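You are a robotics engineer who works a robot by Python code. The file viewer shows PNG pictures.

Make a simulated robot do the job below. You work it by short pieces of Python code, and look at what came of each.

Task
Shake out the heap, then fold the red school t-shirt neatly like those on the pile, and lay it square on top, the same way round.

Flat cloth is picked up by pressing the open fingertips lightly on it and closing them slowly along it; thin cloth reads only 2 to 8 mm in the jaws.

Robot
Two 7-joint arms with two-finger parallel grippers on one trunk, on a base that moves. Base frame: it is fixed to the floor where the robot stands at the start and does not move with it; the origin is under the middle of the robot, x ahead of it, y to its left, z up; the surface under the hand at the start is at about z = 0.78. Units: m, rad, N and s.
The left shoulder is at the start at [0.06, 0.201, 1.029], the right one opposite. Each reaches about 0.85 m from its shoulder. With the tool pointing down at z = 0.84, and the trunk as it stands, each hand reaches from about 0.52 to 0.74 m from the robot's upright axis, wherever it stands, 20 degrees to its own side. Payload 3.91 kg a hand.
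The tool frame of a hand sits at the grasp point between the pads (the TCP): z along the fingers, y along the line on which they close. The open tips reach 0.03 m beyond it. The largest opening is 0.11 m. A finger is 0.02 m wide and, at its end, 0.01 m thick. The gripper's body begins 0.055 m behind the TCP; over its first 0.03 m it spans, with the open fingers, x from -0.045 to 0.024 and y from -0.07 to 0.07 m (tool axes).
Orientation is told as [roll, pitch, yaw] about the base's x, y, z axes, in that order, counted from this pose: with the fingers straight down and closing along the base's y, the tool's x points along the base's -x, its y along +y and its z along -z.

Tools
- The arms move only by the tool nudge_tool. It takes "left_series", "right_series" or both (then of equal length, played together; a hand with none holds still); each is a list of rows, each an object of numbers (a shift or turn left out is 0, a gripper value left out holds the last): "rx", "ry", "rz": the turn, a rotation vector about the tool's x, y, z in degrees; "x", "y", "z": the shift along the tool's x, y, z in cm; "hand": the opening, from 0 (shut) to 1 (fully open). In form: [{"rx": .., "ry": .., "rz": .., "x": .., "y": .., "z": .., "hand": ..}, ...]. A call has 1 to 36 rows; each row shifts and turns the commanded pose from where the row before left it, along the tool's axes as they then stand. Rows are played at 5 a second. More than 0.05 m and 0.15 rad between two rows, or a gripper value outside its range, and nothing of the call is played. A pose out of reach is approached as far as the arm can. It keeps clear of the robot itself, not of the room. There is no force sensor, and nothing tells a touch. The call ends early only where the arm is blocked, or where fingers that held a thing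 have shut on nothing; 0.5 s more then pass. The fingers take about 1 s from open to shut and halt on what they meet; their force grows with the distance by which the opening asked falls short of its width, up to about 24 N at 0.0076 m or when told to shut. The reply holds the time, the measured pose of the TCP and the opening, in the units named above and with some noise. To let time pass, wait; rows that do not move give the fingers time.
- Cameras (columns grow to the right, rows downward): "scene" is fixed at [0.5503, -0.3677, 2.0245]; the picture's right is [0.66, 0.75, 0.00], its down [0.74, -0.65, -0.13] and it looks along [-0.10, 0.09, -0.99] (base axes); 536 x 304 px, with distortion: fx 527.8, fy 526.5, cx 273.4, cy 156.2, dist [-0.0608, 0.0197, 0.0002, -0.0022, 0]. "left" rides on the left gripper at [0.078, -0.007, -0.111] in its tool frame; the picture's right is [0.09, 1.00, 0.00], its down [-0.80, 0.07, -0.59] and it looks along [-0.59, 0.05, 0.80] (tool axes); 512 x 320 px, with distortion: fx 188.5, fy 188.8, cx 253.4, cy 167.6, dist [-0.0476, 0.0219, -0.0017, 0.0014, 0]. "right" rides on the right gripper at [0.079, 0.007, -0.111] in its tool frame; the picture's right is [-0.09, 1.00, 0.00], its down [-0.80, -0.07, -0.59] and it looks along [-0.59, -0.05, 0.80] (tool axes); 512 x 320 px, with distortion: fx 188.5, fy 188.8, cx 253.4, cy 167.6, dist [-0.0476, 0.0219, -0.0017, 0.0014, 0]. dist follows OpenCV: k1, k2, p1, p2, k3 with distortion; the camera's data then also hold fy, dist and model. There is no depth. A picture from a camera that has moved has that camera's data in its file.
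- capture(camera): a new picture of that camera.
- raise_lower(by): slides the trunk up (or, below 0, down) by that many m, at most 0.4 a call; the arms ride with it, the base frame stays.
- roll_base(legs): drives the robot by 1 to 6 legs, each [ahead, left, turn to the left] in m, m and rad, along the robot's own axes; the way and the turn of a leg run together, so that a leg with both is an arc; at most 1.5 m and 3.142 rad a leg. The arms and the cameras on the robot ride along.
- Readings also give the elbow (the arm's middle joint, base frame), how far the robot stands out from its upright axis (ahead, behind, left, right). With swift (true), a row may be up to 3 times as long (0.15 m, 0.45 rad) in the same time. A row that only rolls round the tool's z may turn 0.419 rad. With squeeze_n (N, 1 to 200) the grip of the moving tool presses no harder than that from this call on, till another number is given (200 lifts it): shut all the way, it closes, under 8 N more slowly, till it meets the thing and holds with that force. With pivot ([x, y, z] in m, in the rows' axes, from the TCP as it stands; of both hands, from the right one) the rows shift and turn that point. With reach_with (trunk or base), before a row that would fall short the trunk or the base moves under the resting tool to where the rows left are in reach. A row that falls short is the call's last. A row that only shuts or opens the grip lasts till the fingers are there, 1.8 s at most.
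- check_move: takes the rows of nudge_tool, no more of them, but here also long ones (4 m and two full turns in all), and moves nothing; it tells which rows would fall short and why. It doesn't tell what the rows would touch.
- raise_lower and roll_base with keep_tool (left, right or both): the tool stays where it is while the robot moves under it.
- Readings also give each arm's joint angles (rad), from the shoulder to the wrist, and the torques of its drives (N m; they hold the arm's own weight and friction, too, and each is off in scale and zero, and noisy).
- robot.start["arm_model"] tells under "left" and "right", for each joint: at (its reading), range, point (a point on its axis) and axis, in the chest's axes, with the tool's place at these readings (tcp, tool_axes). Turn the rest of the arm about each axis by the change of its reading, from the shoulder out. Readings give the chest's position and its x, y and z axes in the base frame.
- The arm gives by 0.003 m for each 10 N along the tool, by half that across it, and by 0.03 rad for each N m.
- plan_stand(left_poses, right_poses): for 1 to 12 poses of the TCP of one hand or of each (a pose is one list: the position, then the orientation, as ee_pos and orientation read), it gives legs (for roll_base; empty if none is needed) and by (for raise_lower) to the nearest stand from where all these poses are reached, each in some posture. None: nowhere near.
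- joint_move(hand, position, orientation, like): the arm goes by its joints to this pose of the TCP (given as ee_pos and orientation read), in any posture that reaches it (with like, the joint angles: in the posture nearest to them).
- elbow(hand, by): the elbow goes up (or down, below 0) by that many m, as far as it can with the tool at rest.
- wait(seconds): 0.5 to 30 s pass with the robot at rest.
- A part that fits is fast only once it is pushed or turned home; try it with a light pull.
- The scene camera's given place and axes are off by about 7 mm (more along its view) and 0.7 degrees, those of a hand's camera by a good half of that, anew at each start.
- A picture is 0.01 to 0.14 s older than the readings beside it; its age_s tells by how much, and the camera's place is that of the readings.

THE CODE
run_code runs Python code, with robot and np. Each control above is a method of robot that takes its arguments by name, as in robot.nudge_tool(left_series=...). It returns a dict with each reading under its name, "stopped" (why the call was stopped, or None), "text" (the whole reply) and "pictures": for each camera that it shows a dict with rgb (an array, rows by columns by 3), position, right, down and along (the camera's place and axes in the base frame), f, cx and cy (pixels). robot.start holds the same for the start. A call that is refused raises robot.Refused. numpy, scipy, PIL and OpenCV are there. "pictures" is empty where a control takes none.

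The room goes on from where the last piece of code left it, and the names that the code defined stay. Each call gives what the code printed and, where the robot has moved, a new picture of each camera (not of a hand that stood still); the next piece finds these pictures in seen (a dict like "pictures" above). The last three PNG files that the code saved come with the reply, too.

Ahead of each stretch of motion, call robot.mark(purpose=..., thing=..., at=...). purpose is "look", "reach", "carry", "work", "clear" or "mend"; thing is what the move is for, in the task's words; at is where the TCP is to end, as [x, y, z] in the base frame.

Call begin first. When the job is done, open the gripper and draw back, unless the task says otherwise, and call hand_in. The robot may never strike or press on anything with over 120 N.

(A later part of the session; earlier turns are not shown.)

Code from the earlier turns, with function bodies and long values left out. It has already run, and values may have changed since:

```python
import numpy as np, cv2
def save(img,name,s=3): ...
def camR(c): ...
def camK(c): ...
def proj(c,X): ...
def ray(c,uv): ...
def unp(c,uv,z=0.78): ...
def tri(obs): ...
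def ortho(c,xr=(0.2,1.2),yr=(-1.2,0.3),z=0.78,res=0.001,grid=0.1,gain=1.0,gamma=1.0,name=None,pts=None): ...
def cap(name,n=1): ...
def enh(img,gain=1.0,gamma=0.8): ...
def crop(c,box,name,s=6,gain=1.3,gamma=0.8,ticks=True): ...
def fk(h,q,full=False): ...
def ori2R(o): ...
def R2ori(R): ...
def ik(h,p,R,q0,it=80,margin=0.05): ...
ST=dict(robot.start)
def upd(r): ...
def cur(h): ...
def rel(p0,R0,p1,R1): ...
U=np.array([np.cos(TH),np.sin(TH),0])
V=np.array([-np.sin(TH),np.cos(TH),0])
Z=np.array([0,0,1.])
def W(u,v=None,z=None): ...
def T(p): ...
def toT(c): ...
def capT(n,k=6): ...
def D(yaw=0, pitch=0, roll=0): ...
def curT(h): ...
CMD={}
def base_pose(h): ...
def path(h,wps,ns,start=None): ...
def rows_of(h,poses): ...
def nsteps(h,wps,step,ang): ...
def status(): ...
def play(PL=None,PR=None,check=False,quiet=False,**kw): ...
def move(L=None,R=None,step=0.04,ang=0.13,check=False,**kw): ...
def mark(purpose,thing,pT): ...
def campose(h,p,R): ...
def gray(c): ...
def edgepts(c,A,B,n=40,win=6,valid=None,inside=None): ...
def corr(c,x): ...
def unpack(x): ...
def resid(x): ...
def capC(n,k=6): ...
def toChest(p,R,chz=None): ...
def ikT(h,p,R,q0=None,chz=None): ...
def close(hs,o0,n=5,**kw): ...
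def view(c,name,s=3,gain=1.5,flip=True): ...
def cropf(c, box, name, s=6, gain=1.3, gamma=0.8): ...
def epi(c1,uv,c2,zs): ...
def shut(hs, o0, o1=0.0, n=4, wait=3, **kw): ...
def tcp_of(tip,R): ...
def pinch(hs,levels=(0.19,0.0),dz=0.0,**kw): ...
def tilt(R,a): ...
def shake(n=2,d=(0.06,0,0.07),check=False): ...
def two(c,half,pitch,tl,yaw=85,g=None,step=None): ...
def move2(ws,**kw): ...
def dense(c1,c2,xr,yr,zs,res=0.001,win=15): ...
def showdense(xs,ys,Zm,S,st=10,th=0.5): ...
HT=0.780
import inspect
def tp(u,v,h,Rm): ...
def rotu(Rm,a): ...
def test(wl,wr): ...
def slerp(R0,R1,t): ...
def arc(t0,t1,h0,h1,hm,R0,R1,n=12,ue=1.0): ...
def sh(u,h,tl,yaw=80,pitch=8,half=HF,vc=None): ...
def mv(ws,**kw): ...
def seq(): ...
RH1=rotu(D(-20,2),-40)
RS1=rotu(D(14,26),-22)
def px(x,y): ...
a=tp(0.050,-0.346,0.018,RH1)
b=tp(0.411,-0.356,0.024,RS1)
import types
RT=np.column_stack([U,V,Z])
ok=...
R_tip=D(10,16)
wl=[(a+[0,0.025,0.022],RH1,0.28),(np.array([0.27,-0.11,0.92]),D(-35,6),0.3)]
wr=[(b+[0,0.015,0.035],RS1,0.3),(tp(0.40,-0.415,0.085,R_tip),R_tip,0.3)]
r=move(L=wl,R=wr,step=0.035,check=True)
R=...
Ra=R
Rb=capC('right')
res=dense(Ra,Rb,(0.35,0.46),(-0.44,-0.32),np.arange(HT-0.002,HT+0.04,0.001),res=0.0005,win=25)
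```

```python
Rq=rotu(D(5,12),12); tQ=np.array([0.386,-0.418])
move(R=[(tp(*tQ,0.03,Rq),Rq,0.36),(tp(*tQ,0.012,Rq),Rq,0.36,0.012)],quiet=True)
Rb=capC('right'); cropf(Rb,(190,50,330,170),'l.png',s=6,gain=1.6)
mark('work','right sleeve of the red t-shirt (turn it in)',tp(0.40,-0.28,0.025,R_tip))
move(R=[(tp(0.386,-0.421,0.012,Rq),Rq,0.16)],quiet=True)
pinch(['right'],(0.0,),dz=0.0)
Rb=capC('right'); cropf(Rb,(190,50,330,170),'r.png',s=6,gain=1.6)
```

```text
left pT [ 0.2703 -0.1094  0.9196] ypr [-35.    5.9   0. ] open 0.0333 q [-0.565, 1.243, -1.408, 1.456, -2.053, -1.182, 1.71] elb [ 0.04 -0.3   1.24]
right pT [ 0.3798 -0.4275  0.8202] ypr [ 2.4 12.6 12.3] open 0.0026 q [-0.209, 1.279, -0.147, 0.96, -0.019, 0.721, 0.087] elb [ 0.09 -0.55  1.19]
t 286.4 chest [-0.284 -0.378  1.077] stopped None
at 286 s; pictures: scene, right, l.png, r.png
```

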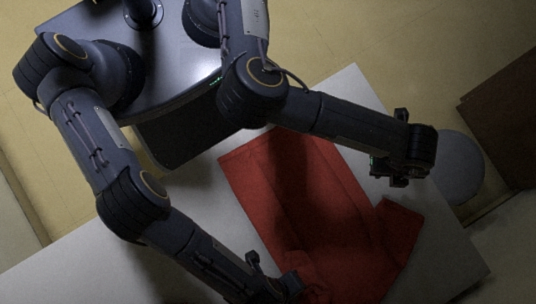

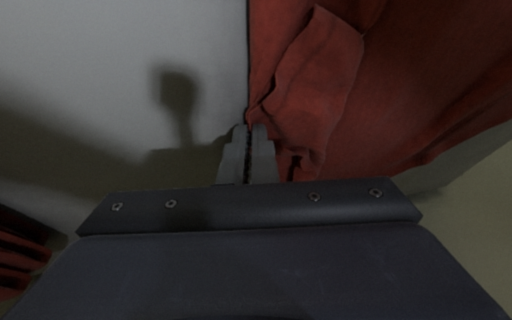

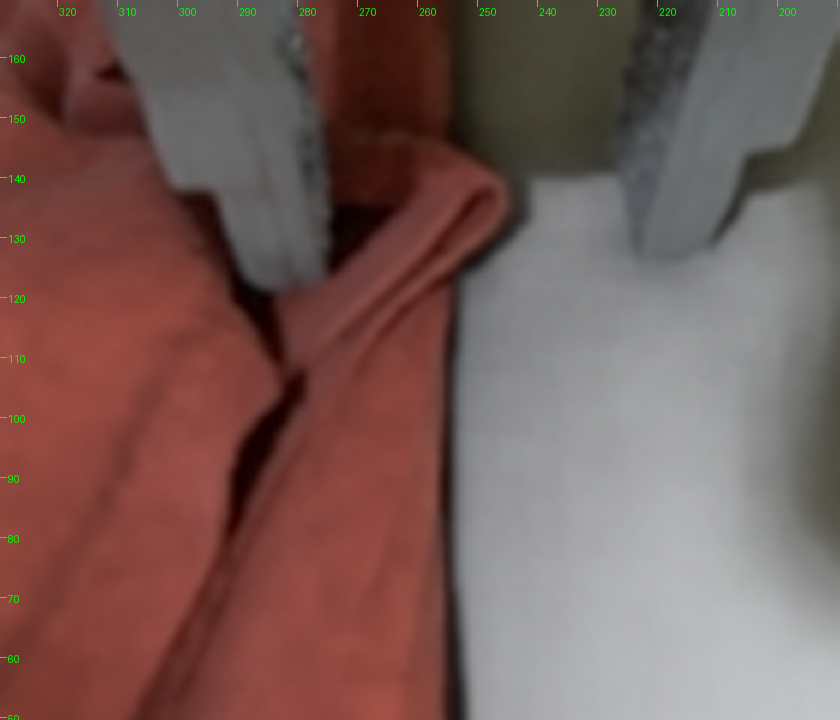

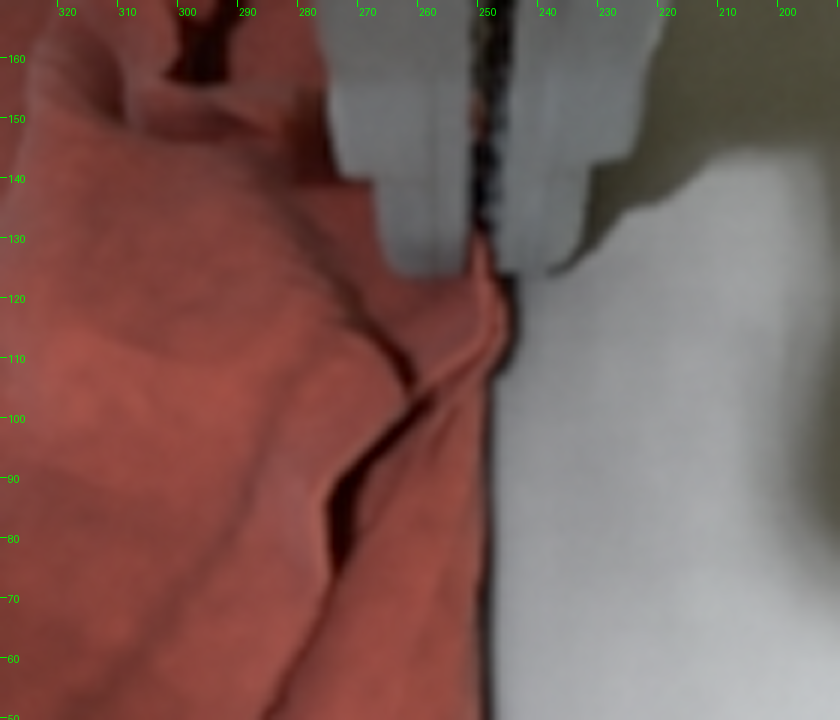

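```python
best=None
for roll in [-28,-22,-15,-8,0]:
    Rq1=rotu(D(14,30),roll)
    wr=arc((0.386,-0.421),(0.405,-0.288),0.012,0.022,0.052,Rq,Rq1,n=9)
    r=move(R=wr,check=True); print(roll,r['text'][:200])
    if 'every row' in r['text']: best=roll; break
if best is not None:
    move(R=wr)
    R=capC('right'); view(R,'r.png',s=2)
    S=capC('scene'); ortho(S,xr=(-0.05,0.6),yr=(-0.7,0.0),z=HT+0.008,res=0.0007,grid=0.05,gain=1.5,name='o.png')
```

```text
9 rows: every row is in reach
-28 every row is in reach
left pT [ 0.2703 -0.1088  0.9194] ypr [-35.    5.9  -0.1] open 0.0333 q [-0.564, 1.244, -1.407, 1.456, -2.053, -1.18, 1.71] elb [ 0.04 -0.3   1.24]
right pT [ 0.3904 -0.2786  0.8265] ypr [ 26.5  19.9 -29.1] open 0.0026 q [-0.639, 1.717, -0.457, 0.41, -0.454, 1.042, 0.478] elb [ 0.04 -0.38  1.1 ]
t 289.8 chest [-0.285 -0.377  1.078] stopped None
at 290 s; pictures: scene, right, r.png, o.png
```

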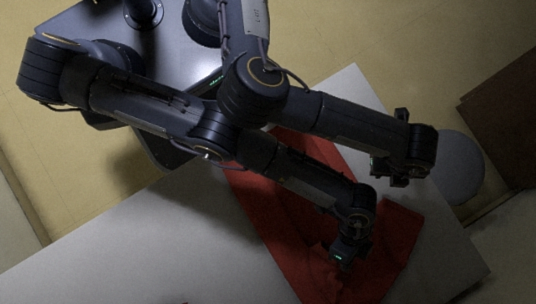

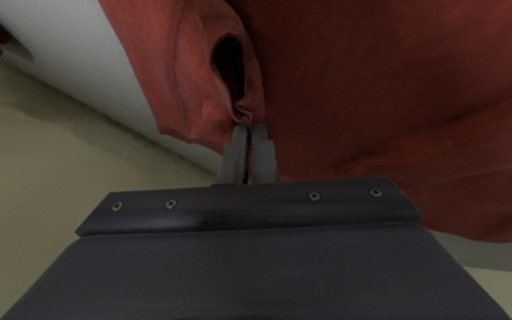

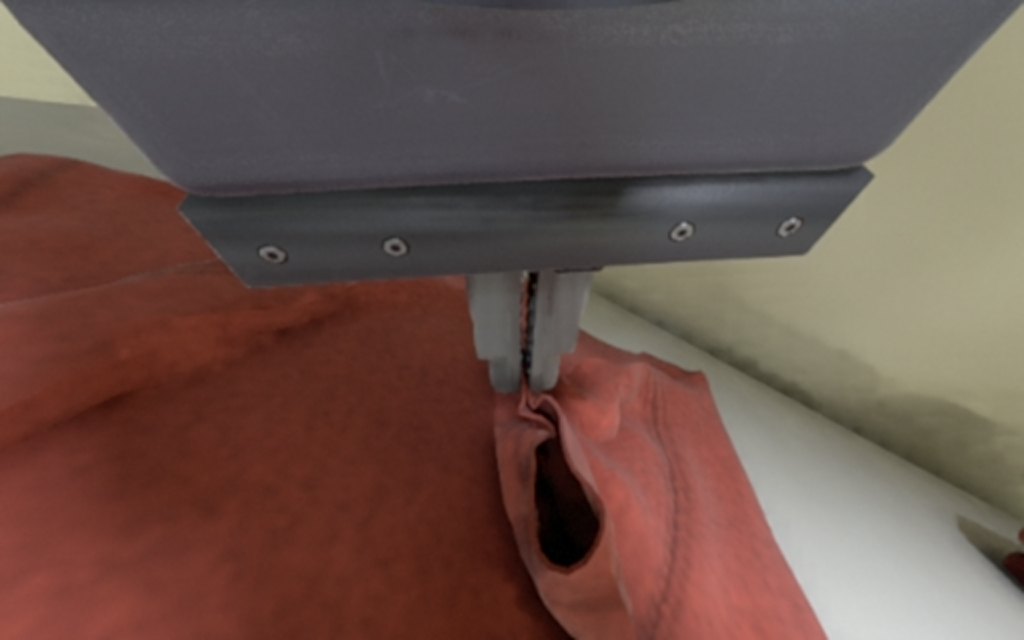

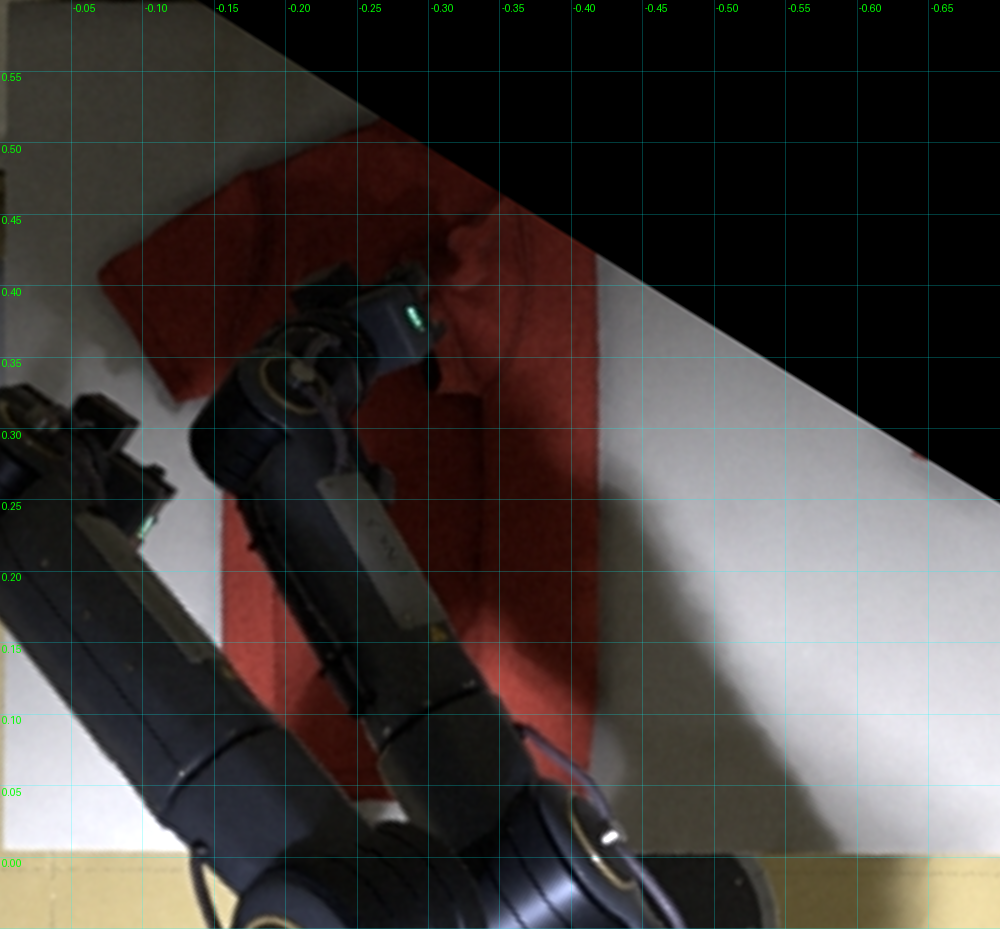

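```python
Rq2=rotu(D(14,32),-22)
e=tp(0.405,-0.268,0.017,Rq2)
r=move(R=[(e,Rq2)],step=0.012,check=True); print(r['text'][:200])
if 'every row' in r['text']:
    move(R=[(e,Rq2)],step=0.012)
    R=capC('right'); view(R,'r.png',s=2)
    S=capC('scene'); ortho(S,xr=(-0.05,0.6),yr=(-0.7,0.0),z=HT+0.008,res=0.0007,grid=0.05,gain=1.5,name='o.png')
```

```text
2 rows: every row is in reach
every row is in reach
left pT [ 0.2704 -0.1088  0.9194] ypr [-35.    5.9  -0.1] open 0.0333 q [-0.564, 1.244, -1.407, 1.456, -2.053, -1.18, 1.71] elb [ 0.04 -0.3   1.24]
right pT [ 0.3889 -0.2623  0.8214] ypr [ 25.1  24.6 -23.7] open 0.0026 q [-0.66, 1.674, -0.44, 0.522, -0.436, 0.89, 0.545] elb [ 0.04 -0.37  1.12]
t 291.0 chest [-0.285 -0.377  1.078] stopped None
at 291 s; pictures: scene, right, r.png, o.png
```

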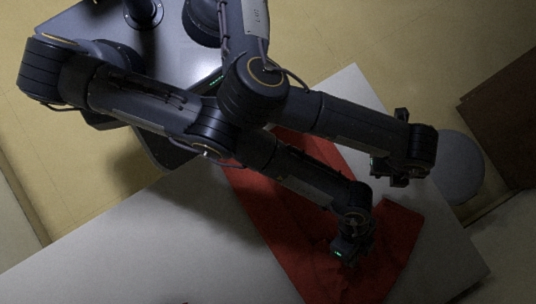

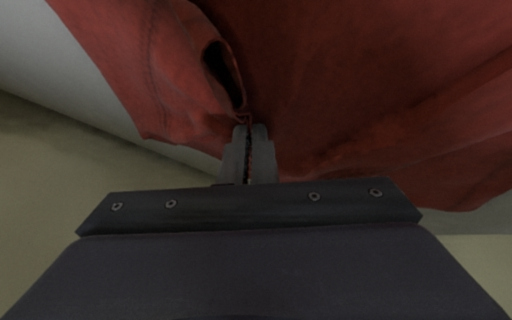

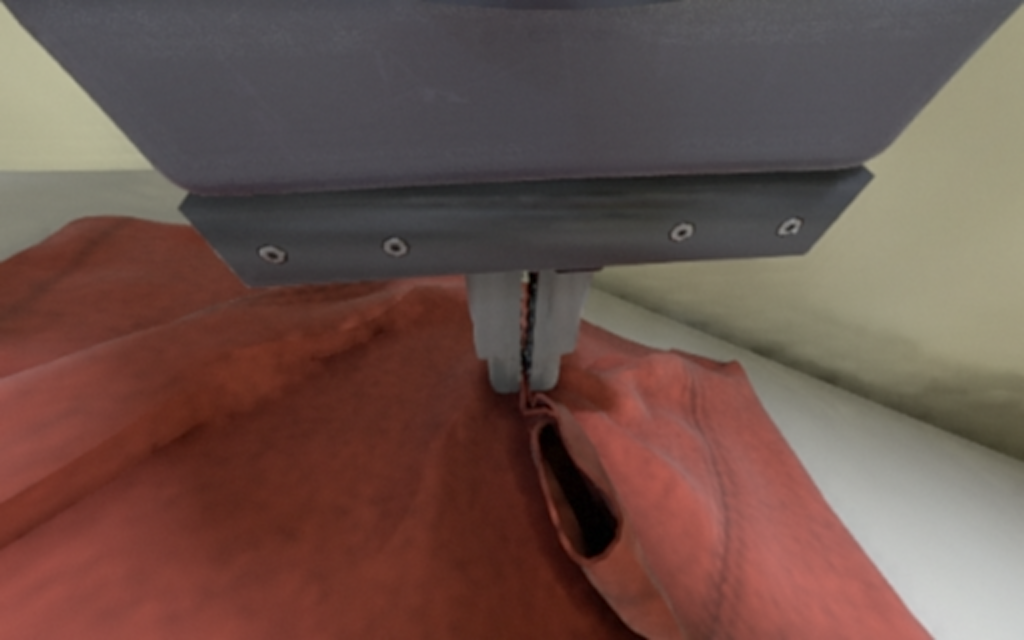

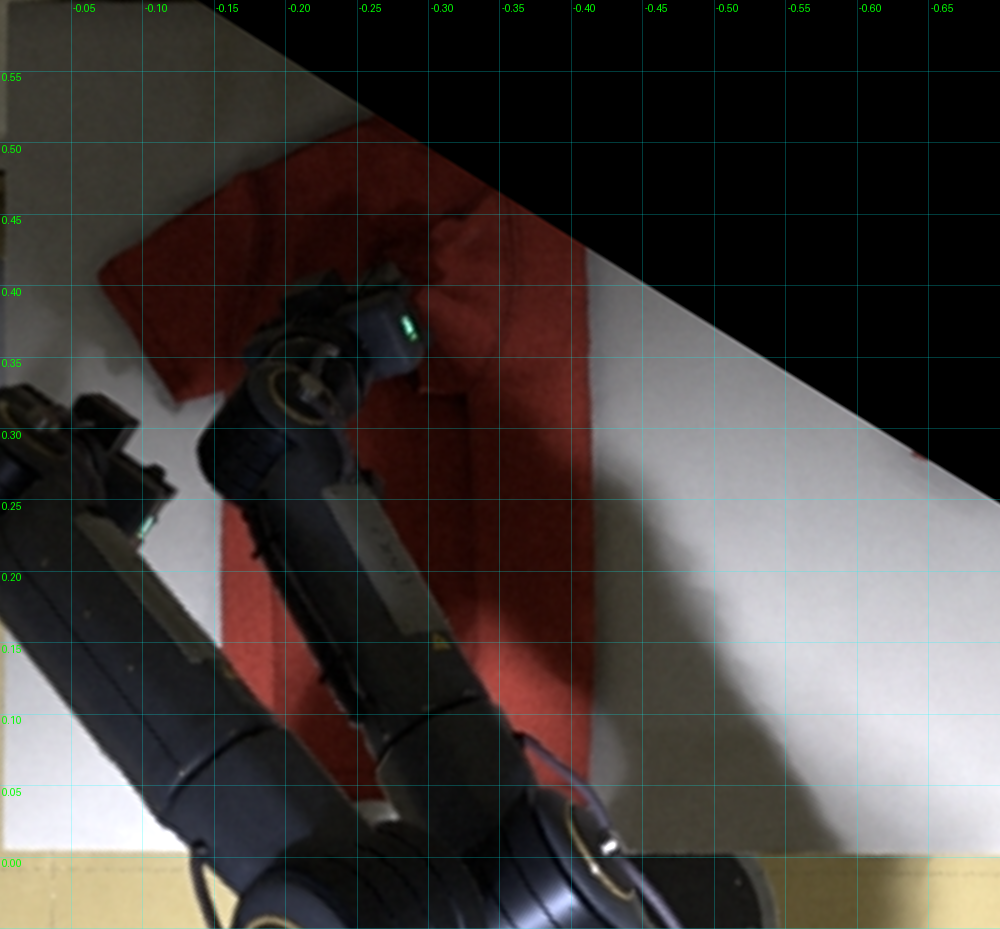

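```python
mark('clear','right sleeve of the red t-shirt',np.array([0.25,-0.33,0.92]))
move(R=[(e+[0,0.004,0.003],Rq2,0.2)],quiet=True)
RH=D(20,2); RS=D(-10,16)
tH=np.array([0.057,-0.165]); tS=np.array([0.405,-0.085])
RH1=rotu(D(20,2),40); RS1=rotu(D(-14,26),25)
lift=(e+[-0.005,0.012,0.03],Rq2,0.28)
wl=[(np.array([0.30,-0.10,0.92]),D(-30,8),0.3),(tp(0.40,-0.085,0.075,RS),RS,0.3),(tp(*tS,0.035,RS),RS,0.3),(tp(*tS,0.004,RS),RS,0.3)]
wr=[lift,(tp(0.08,-0.22,0.075,RH),D(25,5),0.28),(tp(*tH,0.03,RH),RH,0.28),(tp(*tH,0.003,RH),RH,0.28)]
al=arc(tS,(0.405,-0.36),0.004,0.03,0.10,RS,RS1,n=8)
ar=arc(tH,(0.054,-0.29),0.004,0.02,0.04,RH,RH1,n=8)
r=move(L=wl+al,R=wr+ar,step=0.05,ang=0.15,check=True); print(r['text'][:1200])
```

```text
22 rows: every row is in reach
every row is in reach
at 292 s; pictures: scene, right
```

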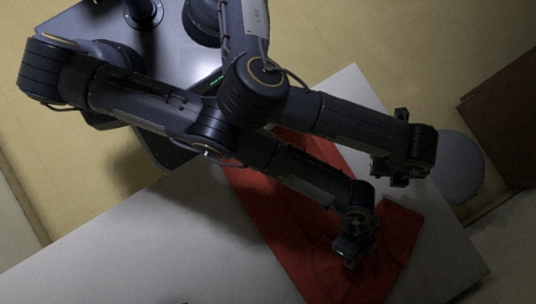

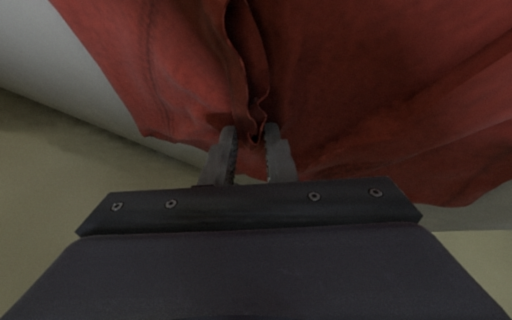

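```python
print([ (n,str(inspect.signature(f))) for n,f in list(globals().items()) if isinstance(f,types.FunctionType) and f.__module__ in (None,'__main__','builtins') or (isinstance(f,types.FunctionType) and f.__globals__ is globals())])
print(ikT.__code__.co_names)
print(np.round(robot.start['arm_model']['left']['point'],3).tolist(), robot.start['arm_model']['left']['tcp'])
print(ST['chest position'], ST['chest axes'])
```

```text
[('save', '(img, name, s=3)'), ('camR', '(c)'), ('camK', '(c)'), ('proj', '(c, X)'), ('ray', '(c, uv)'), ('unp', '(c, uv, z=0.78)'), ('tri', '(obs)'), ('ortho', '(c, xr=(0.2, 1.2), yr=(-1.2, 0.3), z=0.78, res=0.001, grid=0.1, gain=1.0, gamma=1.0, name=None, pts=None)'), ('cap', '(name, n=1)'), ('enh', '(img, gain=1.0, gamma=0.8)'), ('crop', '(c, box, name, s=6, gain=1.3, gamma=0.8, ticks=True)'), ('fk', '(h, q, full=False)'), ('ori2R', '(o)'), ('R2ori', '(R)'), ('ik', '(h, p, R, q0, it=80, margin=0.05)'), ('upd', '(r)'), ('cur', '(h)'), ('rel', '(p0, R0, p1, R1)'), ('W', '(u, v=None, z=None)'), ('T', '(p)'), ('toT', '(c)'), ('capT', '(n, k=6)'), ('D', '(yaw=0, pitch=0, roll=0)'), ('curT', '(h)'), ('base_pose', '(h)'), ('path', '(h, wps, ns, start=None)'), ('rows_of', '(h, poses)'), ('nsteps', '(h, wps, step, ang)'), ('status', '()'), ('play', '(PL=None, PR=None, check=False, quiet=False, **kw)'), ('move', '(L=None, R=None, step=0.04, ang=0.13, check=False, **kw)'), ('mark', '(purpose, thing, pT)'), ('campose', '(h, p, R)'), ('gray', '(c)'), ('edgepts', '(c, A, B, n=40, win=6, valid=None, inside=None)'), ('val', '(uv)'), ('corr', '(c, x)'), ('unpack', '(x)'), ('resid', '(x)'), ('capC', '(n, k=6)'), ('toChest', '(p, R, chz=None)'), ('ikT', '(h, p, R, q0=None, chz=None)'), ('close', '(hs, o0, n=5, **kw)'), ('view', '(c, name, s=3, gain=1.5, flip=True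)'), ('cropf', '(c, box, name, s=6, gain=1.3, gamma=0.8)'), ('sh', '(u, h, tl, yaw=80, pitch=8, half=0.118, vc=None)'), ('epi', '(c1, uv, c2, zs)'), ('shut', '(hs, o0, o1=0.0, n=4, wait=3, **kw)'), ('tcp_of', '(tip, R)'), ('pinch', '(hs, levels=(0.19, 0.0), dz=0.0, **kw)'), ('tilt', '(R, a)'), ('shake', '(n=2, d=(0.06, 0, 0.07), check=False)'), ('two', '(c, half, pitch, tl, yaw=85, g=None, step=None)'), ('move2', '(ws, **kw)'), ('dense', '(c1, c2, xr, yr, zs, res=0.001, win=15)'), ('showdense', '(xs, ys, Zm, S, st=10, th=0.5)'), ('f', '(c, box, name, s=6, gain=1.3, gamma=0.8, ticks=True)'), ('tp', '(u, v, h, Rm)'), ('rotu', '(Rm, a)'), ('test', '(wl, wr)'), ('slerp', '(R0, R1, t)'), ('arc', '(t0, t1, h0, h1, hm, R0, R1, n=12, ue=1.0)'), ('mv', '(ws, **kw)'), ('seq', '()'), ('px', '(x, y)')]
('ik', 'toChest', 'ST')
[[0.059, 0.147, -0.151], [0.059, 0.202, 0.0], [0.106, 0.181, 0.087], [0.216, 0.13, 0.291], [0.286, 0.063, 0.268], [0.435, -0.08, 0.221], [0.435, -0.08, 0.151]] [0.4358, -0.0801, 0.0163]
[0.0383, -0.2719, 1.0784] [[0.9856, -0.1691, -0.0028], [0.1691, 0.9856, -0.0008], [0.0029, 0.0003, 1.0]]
at 292 s; pictures: none, as the robot has not moved
```

```python
out=fk('left',np.array(ST['left_joint angles']),True)
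print(type(out),len(out)); 
for o in out: print(np.round(np.array(o),3).tolist())
print(ikT('left',np.array([0.39,-0.085,0.90]),RS,np.array([0.45,1.25,0.7,0.95,-0.5,0.8,0.1])))
```

```text
<class 'tuple'> 4
[0.553, 0.272, -0.156]
[[-0.817, 0.57, 0.088], [0.567, 0.822, -0.059], [-0.106, 0.001, -0.994]]
[[0.059, 0.147, -0.151], [0.059, 0.202, 0.0], [0.14, 0.166, 0.048], [0.329, 0.079, 0.161], [0.395, 0.145, 0.125], [0.535, 0.284, 0.048], [0.541, 0.28, -0.022]]
[[-0.001, 0.344, 0.939], [0.535, 0.794, -0.29], [-0.8, 0.365, -0.477], [-0.181, 0.61, 0.771], [-0.66, -0.657, 0.364], [0.73, -0.675, 0.104], [-0.088, 0.059, 0.994]]
(array([ 0.3611,  1.0304,  0.4458,  1.0147, -0.7942,  0.9357,  0.019 ]), np.float64(2.2867853448072924e-05))
at 292 s; pictures: none, as the robot has not moved
```

```python
def fkT(h,q):
    p,Rm,pts,ax=fk(h,np.array(q),True)
    C=np.array(ST['chest position']); A=np.array(ST['chest axes']).T
    toTab=lambda x: T(C+A@np.array(x))
    Rt=RT.T@A@Rm
    return toTab(p),Rt,np.array([toTab(x) for x in pts])
q0=np.array(ST['left_joint angles'])
print(fkT('left',q0)[0],curT('left')[0])
goal=np.array([0.385,-0.085,0.92])
q1,err=ikT('left',goal,RS,np.array([0.45,1.25,0.7,0.95,-0.5,0.8,0.1])); print(np.round(q1,2),err)
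for s in np.linspace(0,1,9):
    p,Rt,pts=fkT('left',q0+(q1-q0)*s)
    print(round(s,2),'tip',np.round(p+0.03*Rt[:,2],3),'elbow',np.round(pts[3],2),'wrist',np.round(pts[5],2))
```

```text
[ 0.2693 -0.1075  0.9203] [ 0.2704 -0.1088  0.9194]
[ 0.36  0.99  0.46  1.04 -0.79  0.96  0.02] 3.7659087386263584e-06
0.0 tip [ 0.272 -0.109  0.89 ] elbow [ 0.05 -0.3   1.24] wrist [ 0.25 -0.1   1.12]
0.12 tip [ 0.337 -0.127  0.853] elbow [ 0.06 -0.26  1.24] wrist [ 0.27 -0.09  1.07]
0.25 tip [ 0.394 -0.137  0.838] elbow [ 0.07 -0.23  1.23] wrist [ 0.28 -0.1   1.04]
0.38 tip [ 0.438 -0.131  0.838] elbow [ 0.08 -0.19  1.23] wrist [ 0.28 -0.11  1.01]
0.5 tip [ 0.463 -0.11   0.843] elbow [ 0.08 -0.15  1.23] wrist [ 0.29 -0.11  1.01]
0.62 tip [ 0.467 -0.085  0.848] elbow [ 0.07 -0.12  1.22] wrist [ 0.31 -0.12  1.02]
0.75 tip [ 0.452 -0.069  0.852] elbow [ 0.07 -0.08  1.22] wrist [ 0.32 -0.11  1.04]
0.88 tip [ 0.426 -0.07   0.863] elbow [ 0.06 -0.05  1.22] wrist [ 0.33 -0.1   1.07]
1.0 tip [ 0.393 -0.086  0.891] elbow [ 0.04 -0.02  1.22] wrist [ 0.33 -0.08  1.12]
at 292 s; pictures: none, as the robot has not moved
```

```python
wr=[lift,(np.array([0.16,-0.42,0.92]),D(20,5),0.28)]
r=move(R=wr,check=True); print(r['text'][:200])
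if 'every row' in r['text']:
    move(R=wr)
    mark('reach','left sleeve and left hem corner of the red t-shirt',tp(*tS,0.004,RS))
    try:
        r=robot.joint_move(hand='left',position=[float(x) for x in W(goal)],orientation=[float(x) for x in R2ori(RT@RS)],like=[float(x) for x in q1])
        upd(r); CMD.clear(); status(); print(r['text'][:300])
    except robot.Refused as ex: print('refused',ex)
    L=capC('left'); R=capC('right'); S=capC('scene')
    ortho(S,xr=(-0.05,0.6),yr=(-0.7,0.0),z=HT+0.008,res=0.0007,grid=0.05,gain=1.5,name='o.png')
    view(L,'l.png',s=2); view(R,'r.png',s=2)
```

```text
9 rows: every row is in reach
every row is in reach
left pT [ 0.2702 -0.1095  0.9196] ypr [-35.    5.9   0. ] open 0.0333 q [-0.564, 1.243, -1.407, 1.454, -2.054, -1.183, 1.712] elb [ 0.04 -0.3   1.24]
right pT [ 0.1592 -0.4206  0.9203] ypr [19.8  5.3 -0. ] open 0.0307 q [-0.314, 0.737, 0.133, 1.815, -0.635, 0.747, 0.555] elb [-0.01 -0.6   1.34]
t 295.0 chest [-0.285 -0.378  1.077] stopped None
left pT [ 0.385  -0.084   0.9195] ypr [-10.1  15.8  -0.1] open 0.0333 q [0.354, 0.979, 0.435, 1.037, -0.756, 0.958, 0.003] elb [ 0.04 -0.02  1.22]
right pT [ 0.1591 -0.4198  0.92  ] ypr [19.8  5.1 -0.1] open 0.0307 q [-0.316, 0.738, 0.133, 1.813, -0.634, 0.75, 0.555] elb [-0.01 -0.6   1.34]
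t 298.6 chest [-0.285 -0.377  1.077] stopped None
time: 298.6
left_ee_pos: [0.7469, -0.0932, 0.9195]
left_orientation: [-0.002, -0.276, -0.342]
left_opening: 0.0333
left_joint angles: [0.354, 0.979, 0.435, 1.037, -0.756, 0.958, 0.003]
left_joint torques: [-6.19, -17.76, 4.07, -4.02, -0.11, -0.49, -0.08]
left_elbow: [0.414, 0.0249, 1.221]
right_ee_p
at 299 s; pictures: scene, right, left, o.png, l.png, r.png
```

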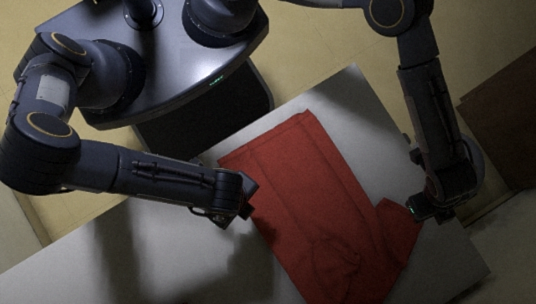

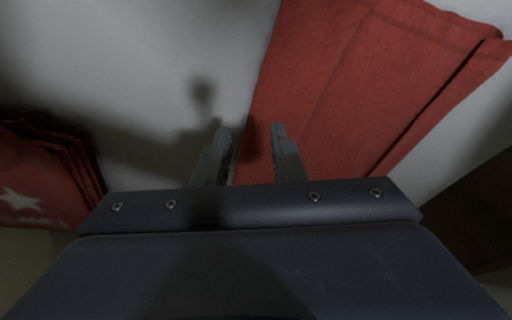

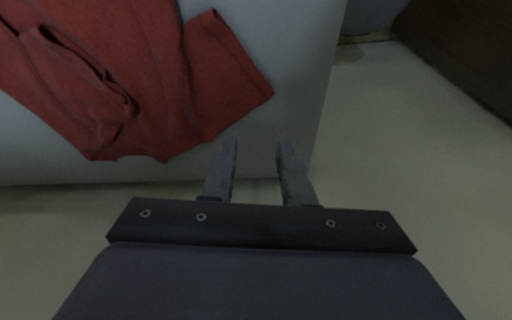

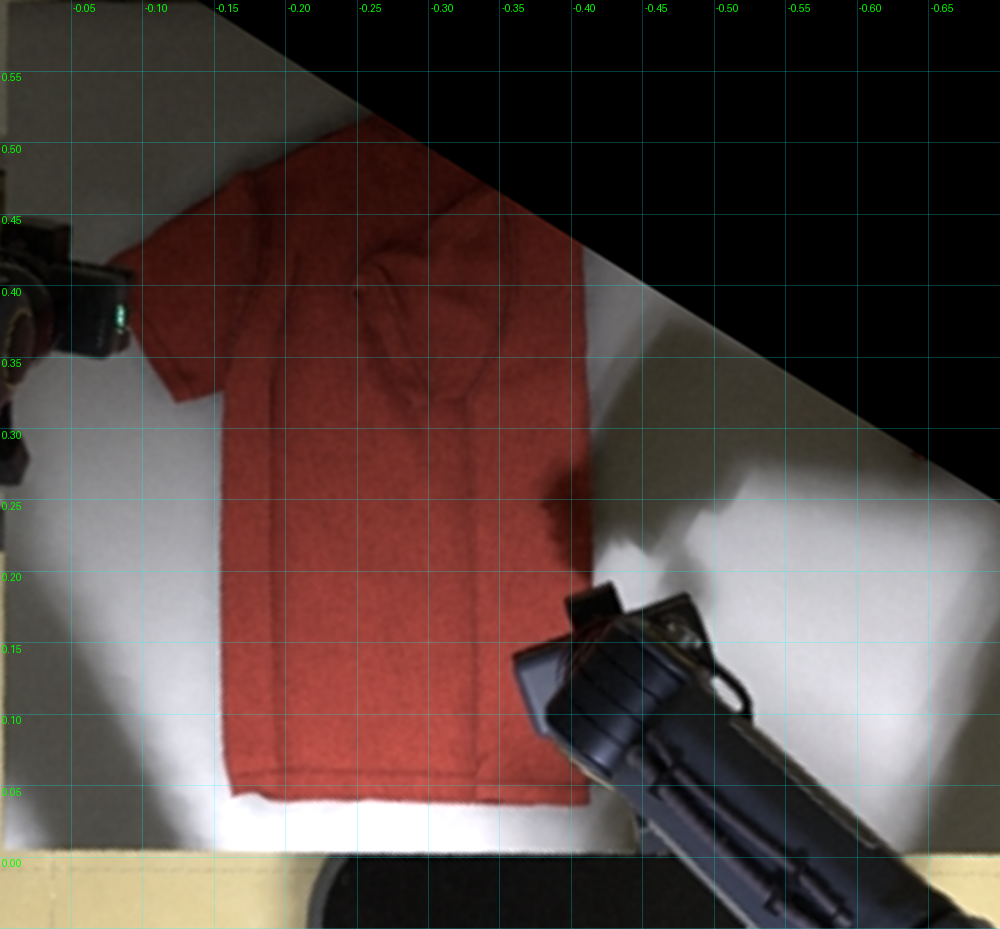

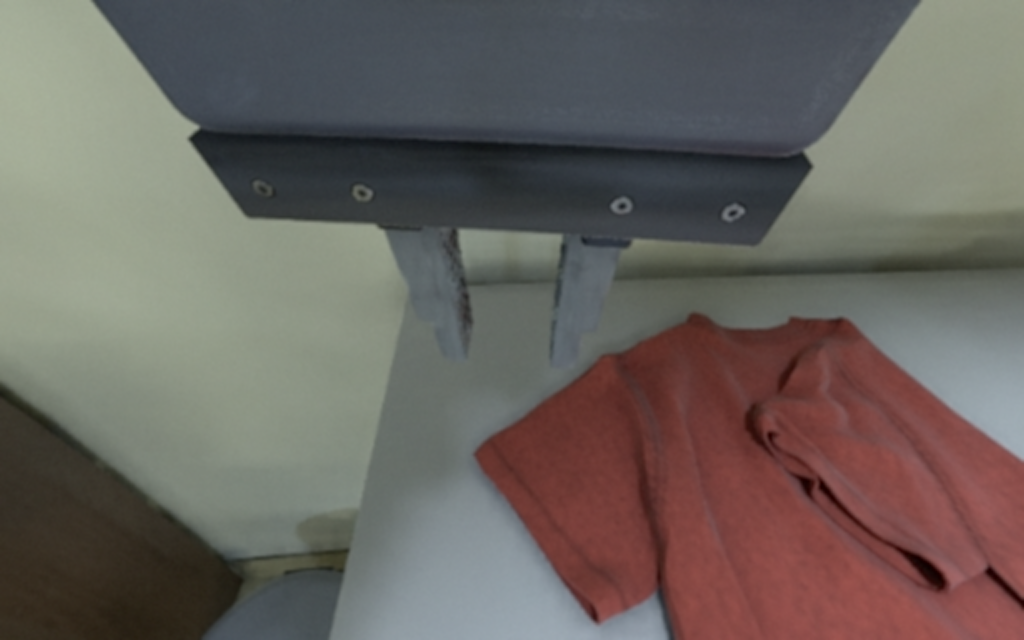

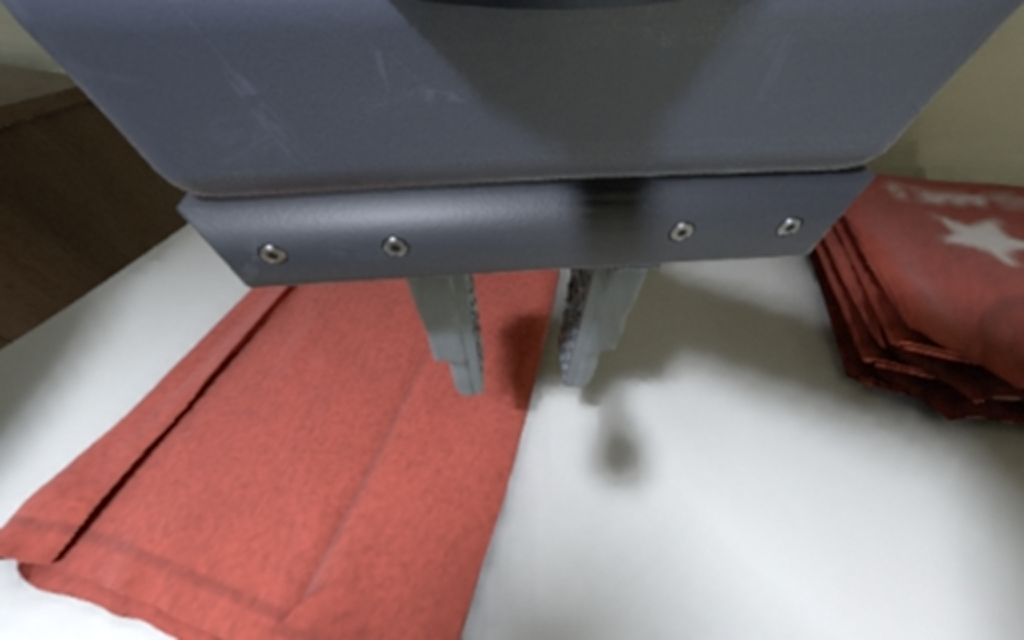

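```python
ortho(R,xr=(0.02,0.20),yr=(-0.43,-0.13),z=HT+0.006,res=0.0003,grid=0.02,gain=1.5,name='r.png')
ortho(L,xr=(0.30,0.56),yr=(-0.44,-0.05),z=HT+0.006,res=0.0004,grid=0.02,gain=2.0,name='l.png')
ortho(S,xr=(0.0,0.16),yr=(-0.32,-0.12),z=HT+0.006,res=0.0002,grid=0.02,gain=1.8,name='o.png')
```

```text
at 299 s; pictures: r.png, l.png, o.png
```

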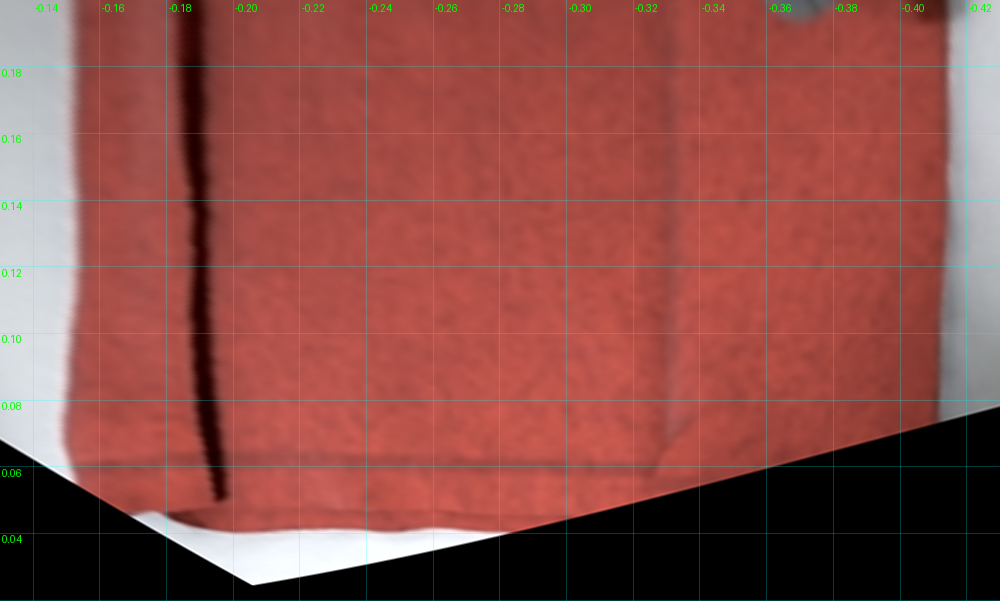

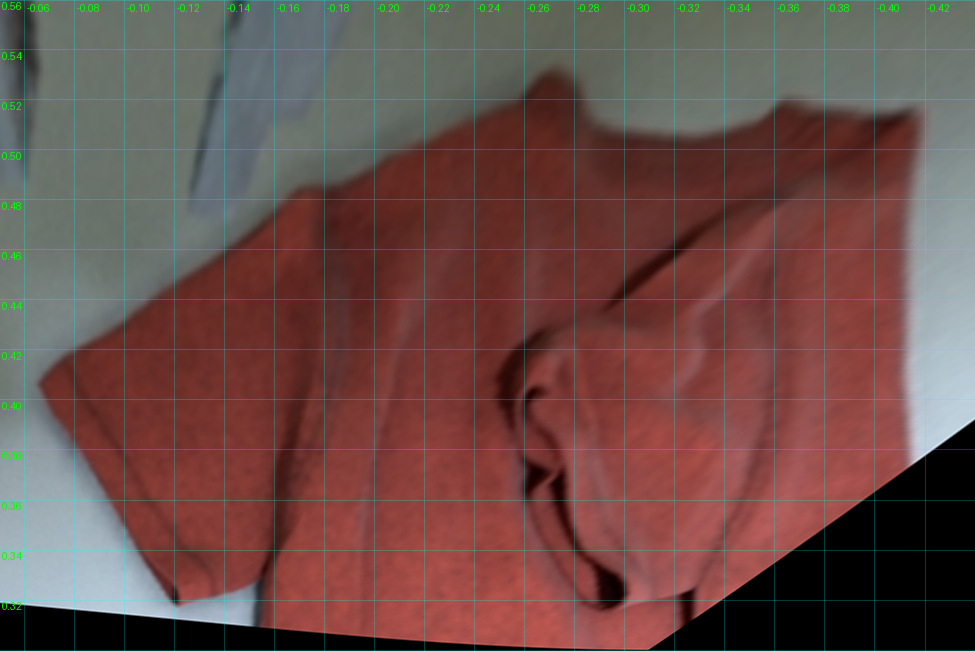

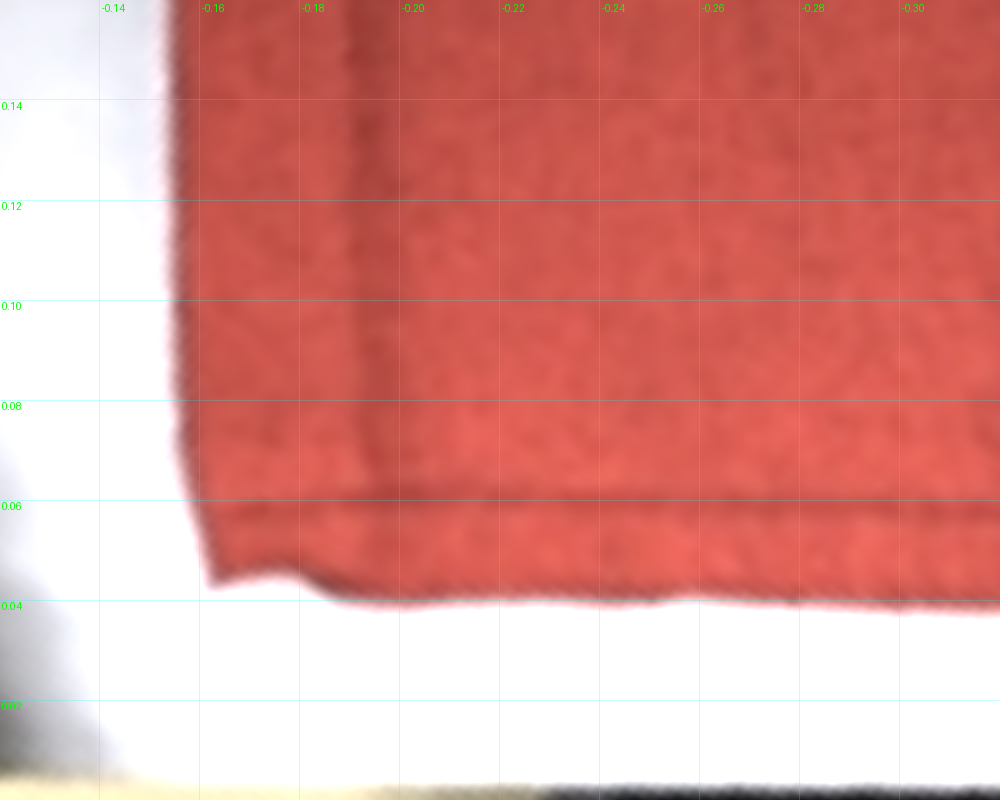

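```python
RH=rotu(D(18,2),-10); RS=D(-10,16)
tH=np.array([0.059,-0.162]); tS=np.array([0.404,-0.078])
wl=[(tp(0.40,-0.08,0.075,RS),RS,0.3),(tp(*tS,0.03,RS),RS,0.3),(tp(*tS,0.004,RS),RS,0.3,0.016)]
wr=[(tp(0.075,-0.20,0.075,RH),RH,0.27),(tp(*tH,0.03,RH),RH,0.27),(tp(*tH,0.0045,RH),RH,0.27,0.016)]
r=move(L=wl,R=wr,check=True); print(r['text'][:400])
if 'every row' in r['text']:
    move(L=wl,R=wr)
    L=capC('left'); R=capC('right')
    cropf(R,(150,60,360,200),'r.png',s=5,gain=1.5)
    cropf(L,(150,70,360,210),'l.png',s=5,gain=1.5)
```

```text
11 rows: every row is in reach
every row is in reach
left pT [ 0.3963 -0.0768  0.8136] ypr [-10.   15.8  -0.1] open 0.0333 q [0.391, 1.192, 0.4, 0.942, -0.815, 0.822, -0.012] elb [ 0.06 -0.02  1.15]
right pT [ 0.0572 -0.1569  0.8145] ypr [18.5 -1.2 -9.4] open 0.0307 q [-0.892, 1.408, 0.145, 1.208, -0.55, 1.023, 1.019] elb [-0.02 -0.35  1.22]
t 301.5 chest [-0.285 -0.376  1.078] stopped None
at 302 s; pictures: scene, right, left, r.png, l.png
```

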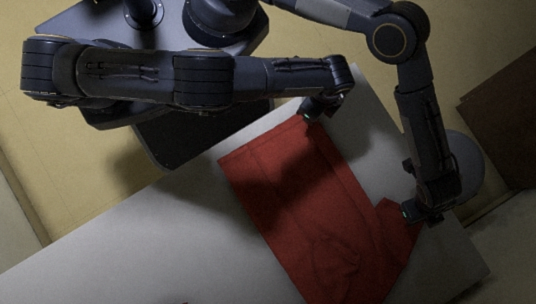

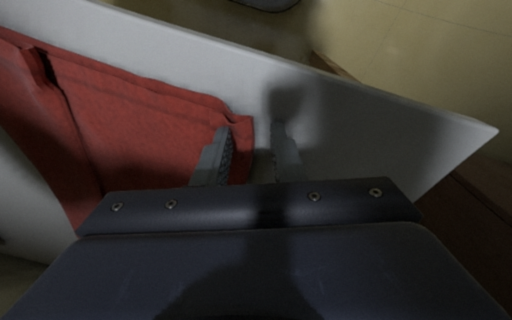

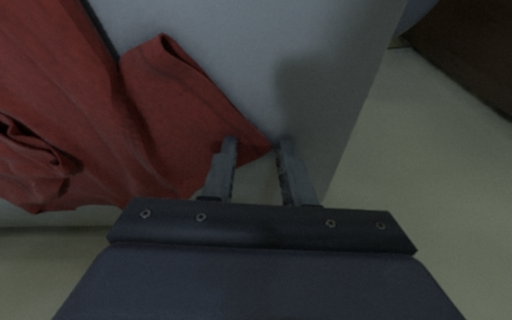

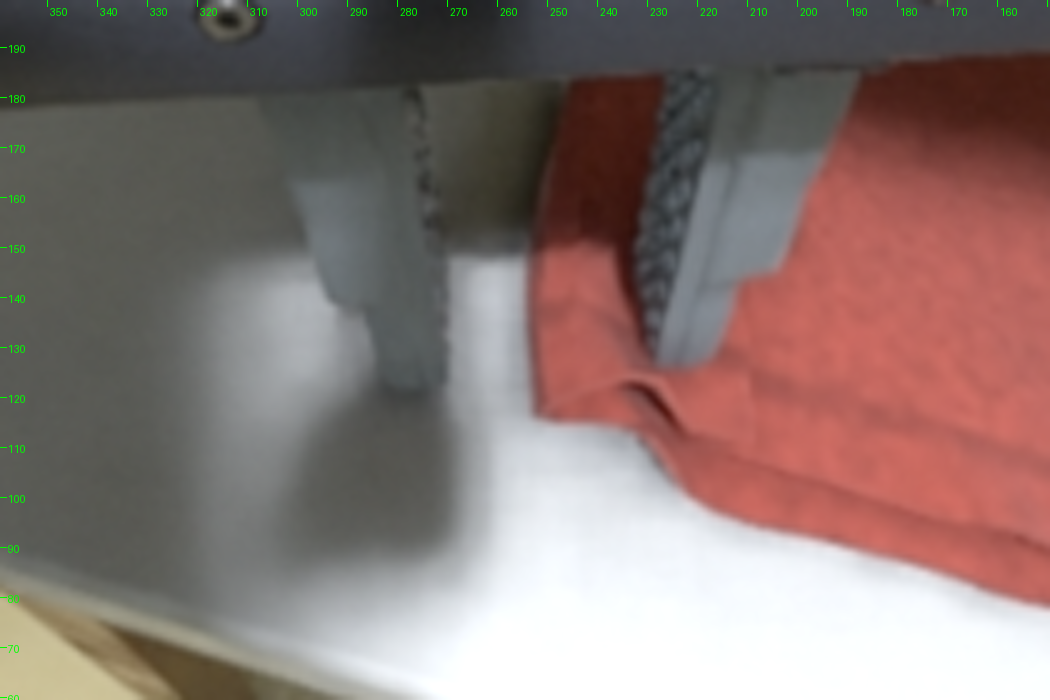

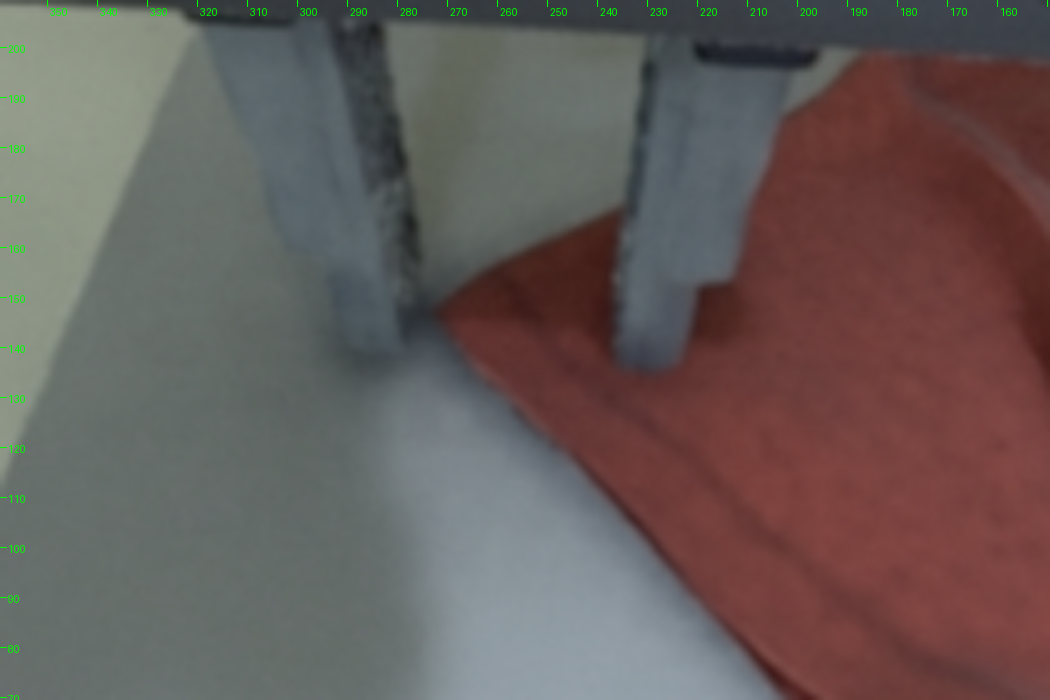

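```python
mark('work','left side of the red t-shirt (fold it in)',tp(0.405,-0.35,0.035,RS))
tH=tH+[0,-0.001]; tS=tS+[0,-0.003]
move(L=[(tp(*tS,0.0035,RS),RS,0.15)],R=[(tp(*tH,0.004,RH),RH,0.14)],quiet=True)
pinch(['left','right'],(0.0,),dz=0.0)
L=capC('left'); R=capC('right')
cropf(R,(150,60,360,200),'r.png',s=5,gain=1.5)
cropf(L,(150,70,360,210),'l.png',s=5,gain=1.5)
```

```text
left pT [ 0.3959 -0.0804  0.8136] ypr [-9.7 16.3  0.2] open 0.0026 q [0.384, 1.185, 0.389, 0.96, -0.822, 0.803, 0.012] elb [ 0.06 -0.02  1.16]
right pT [ 0.0583 -0.1587  0.8139] ypr [18.5 -1.1 -9.3] open 0.003 q [-0.888, 1.407, 0.141, 1.215, -0.552, 1.014, 1.019] elb [-0.02 -0.36  1.22]
t 303.5 chest [-0.285 -0.376  1.078] stopped None
at 304 s; pictures: scene, right, left, r.png, l.png
```

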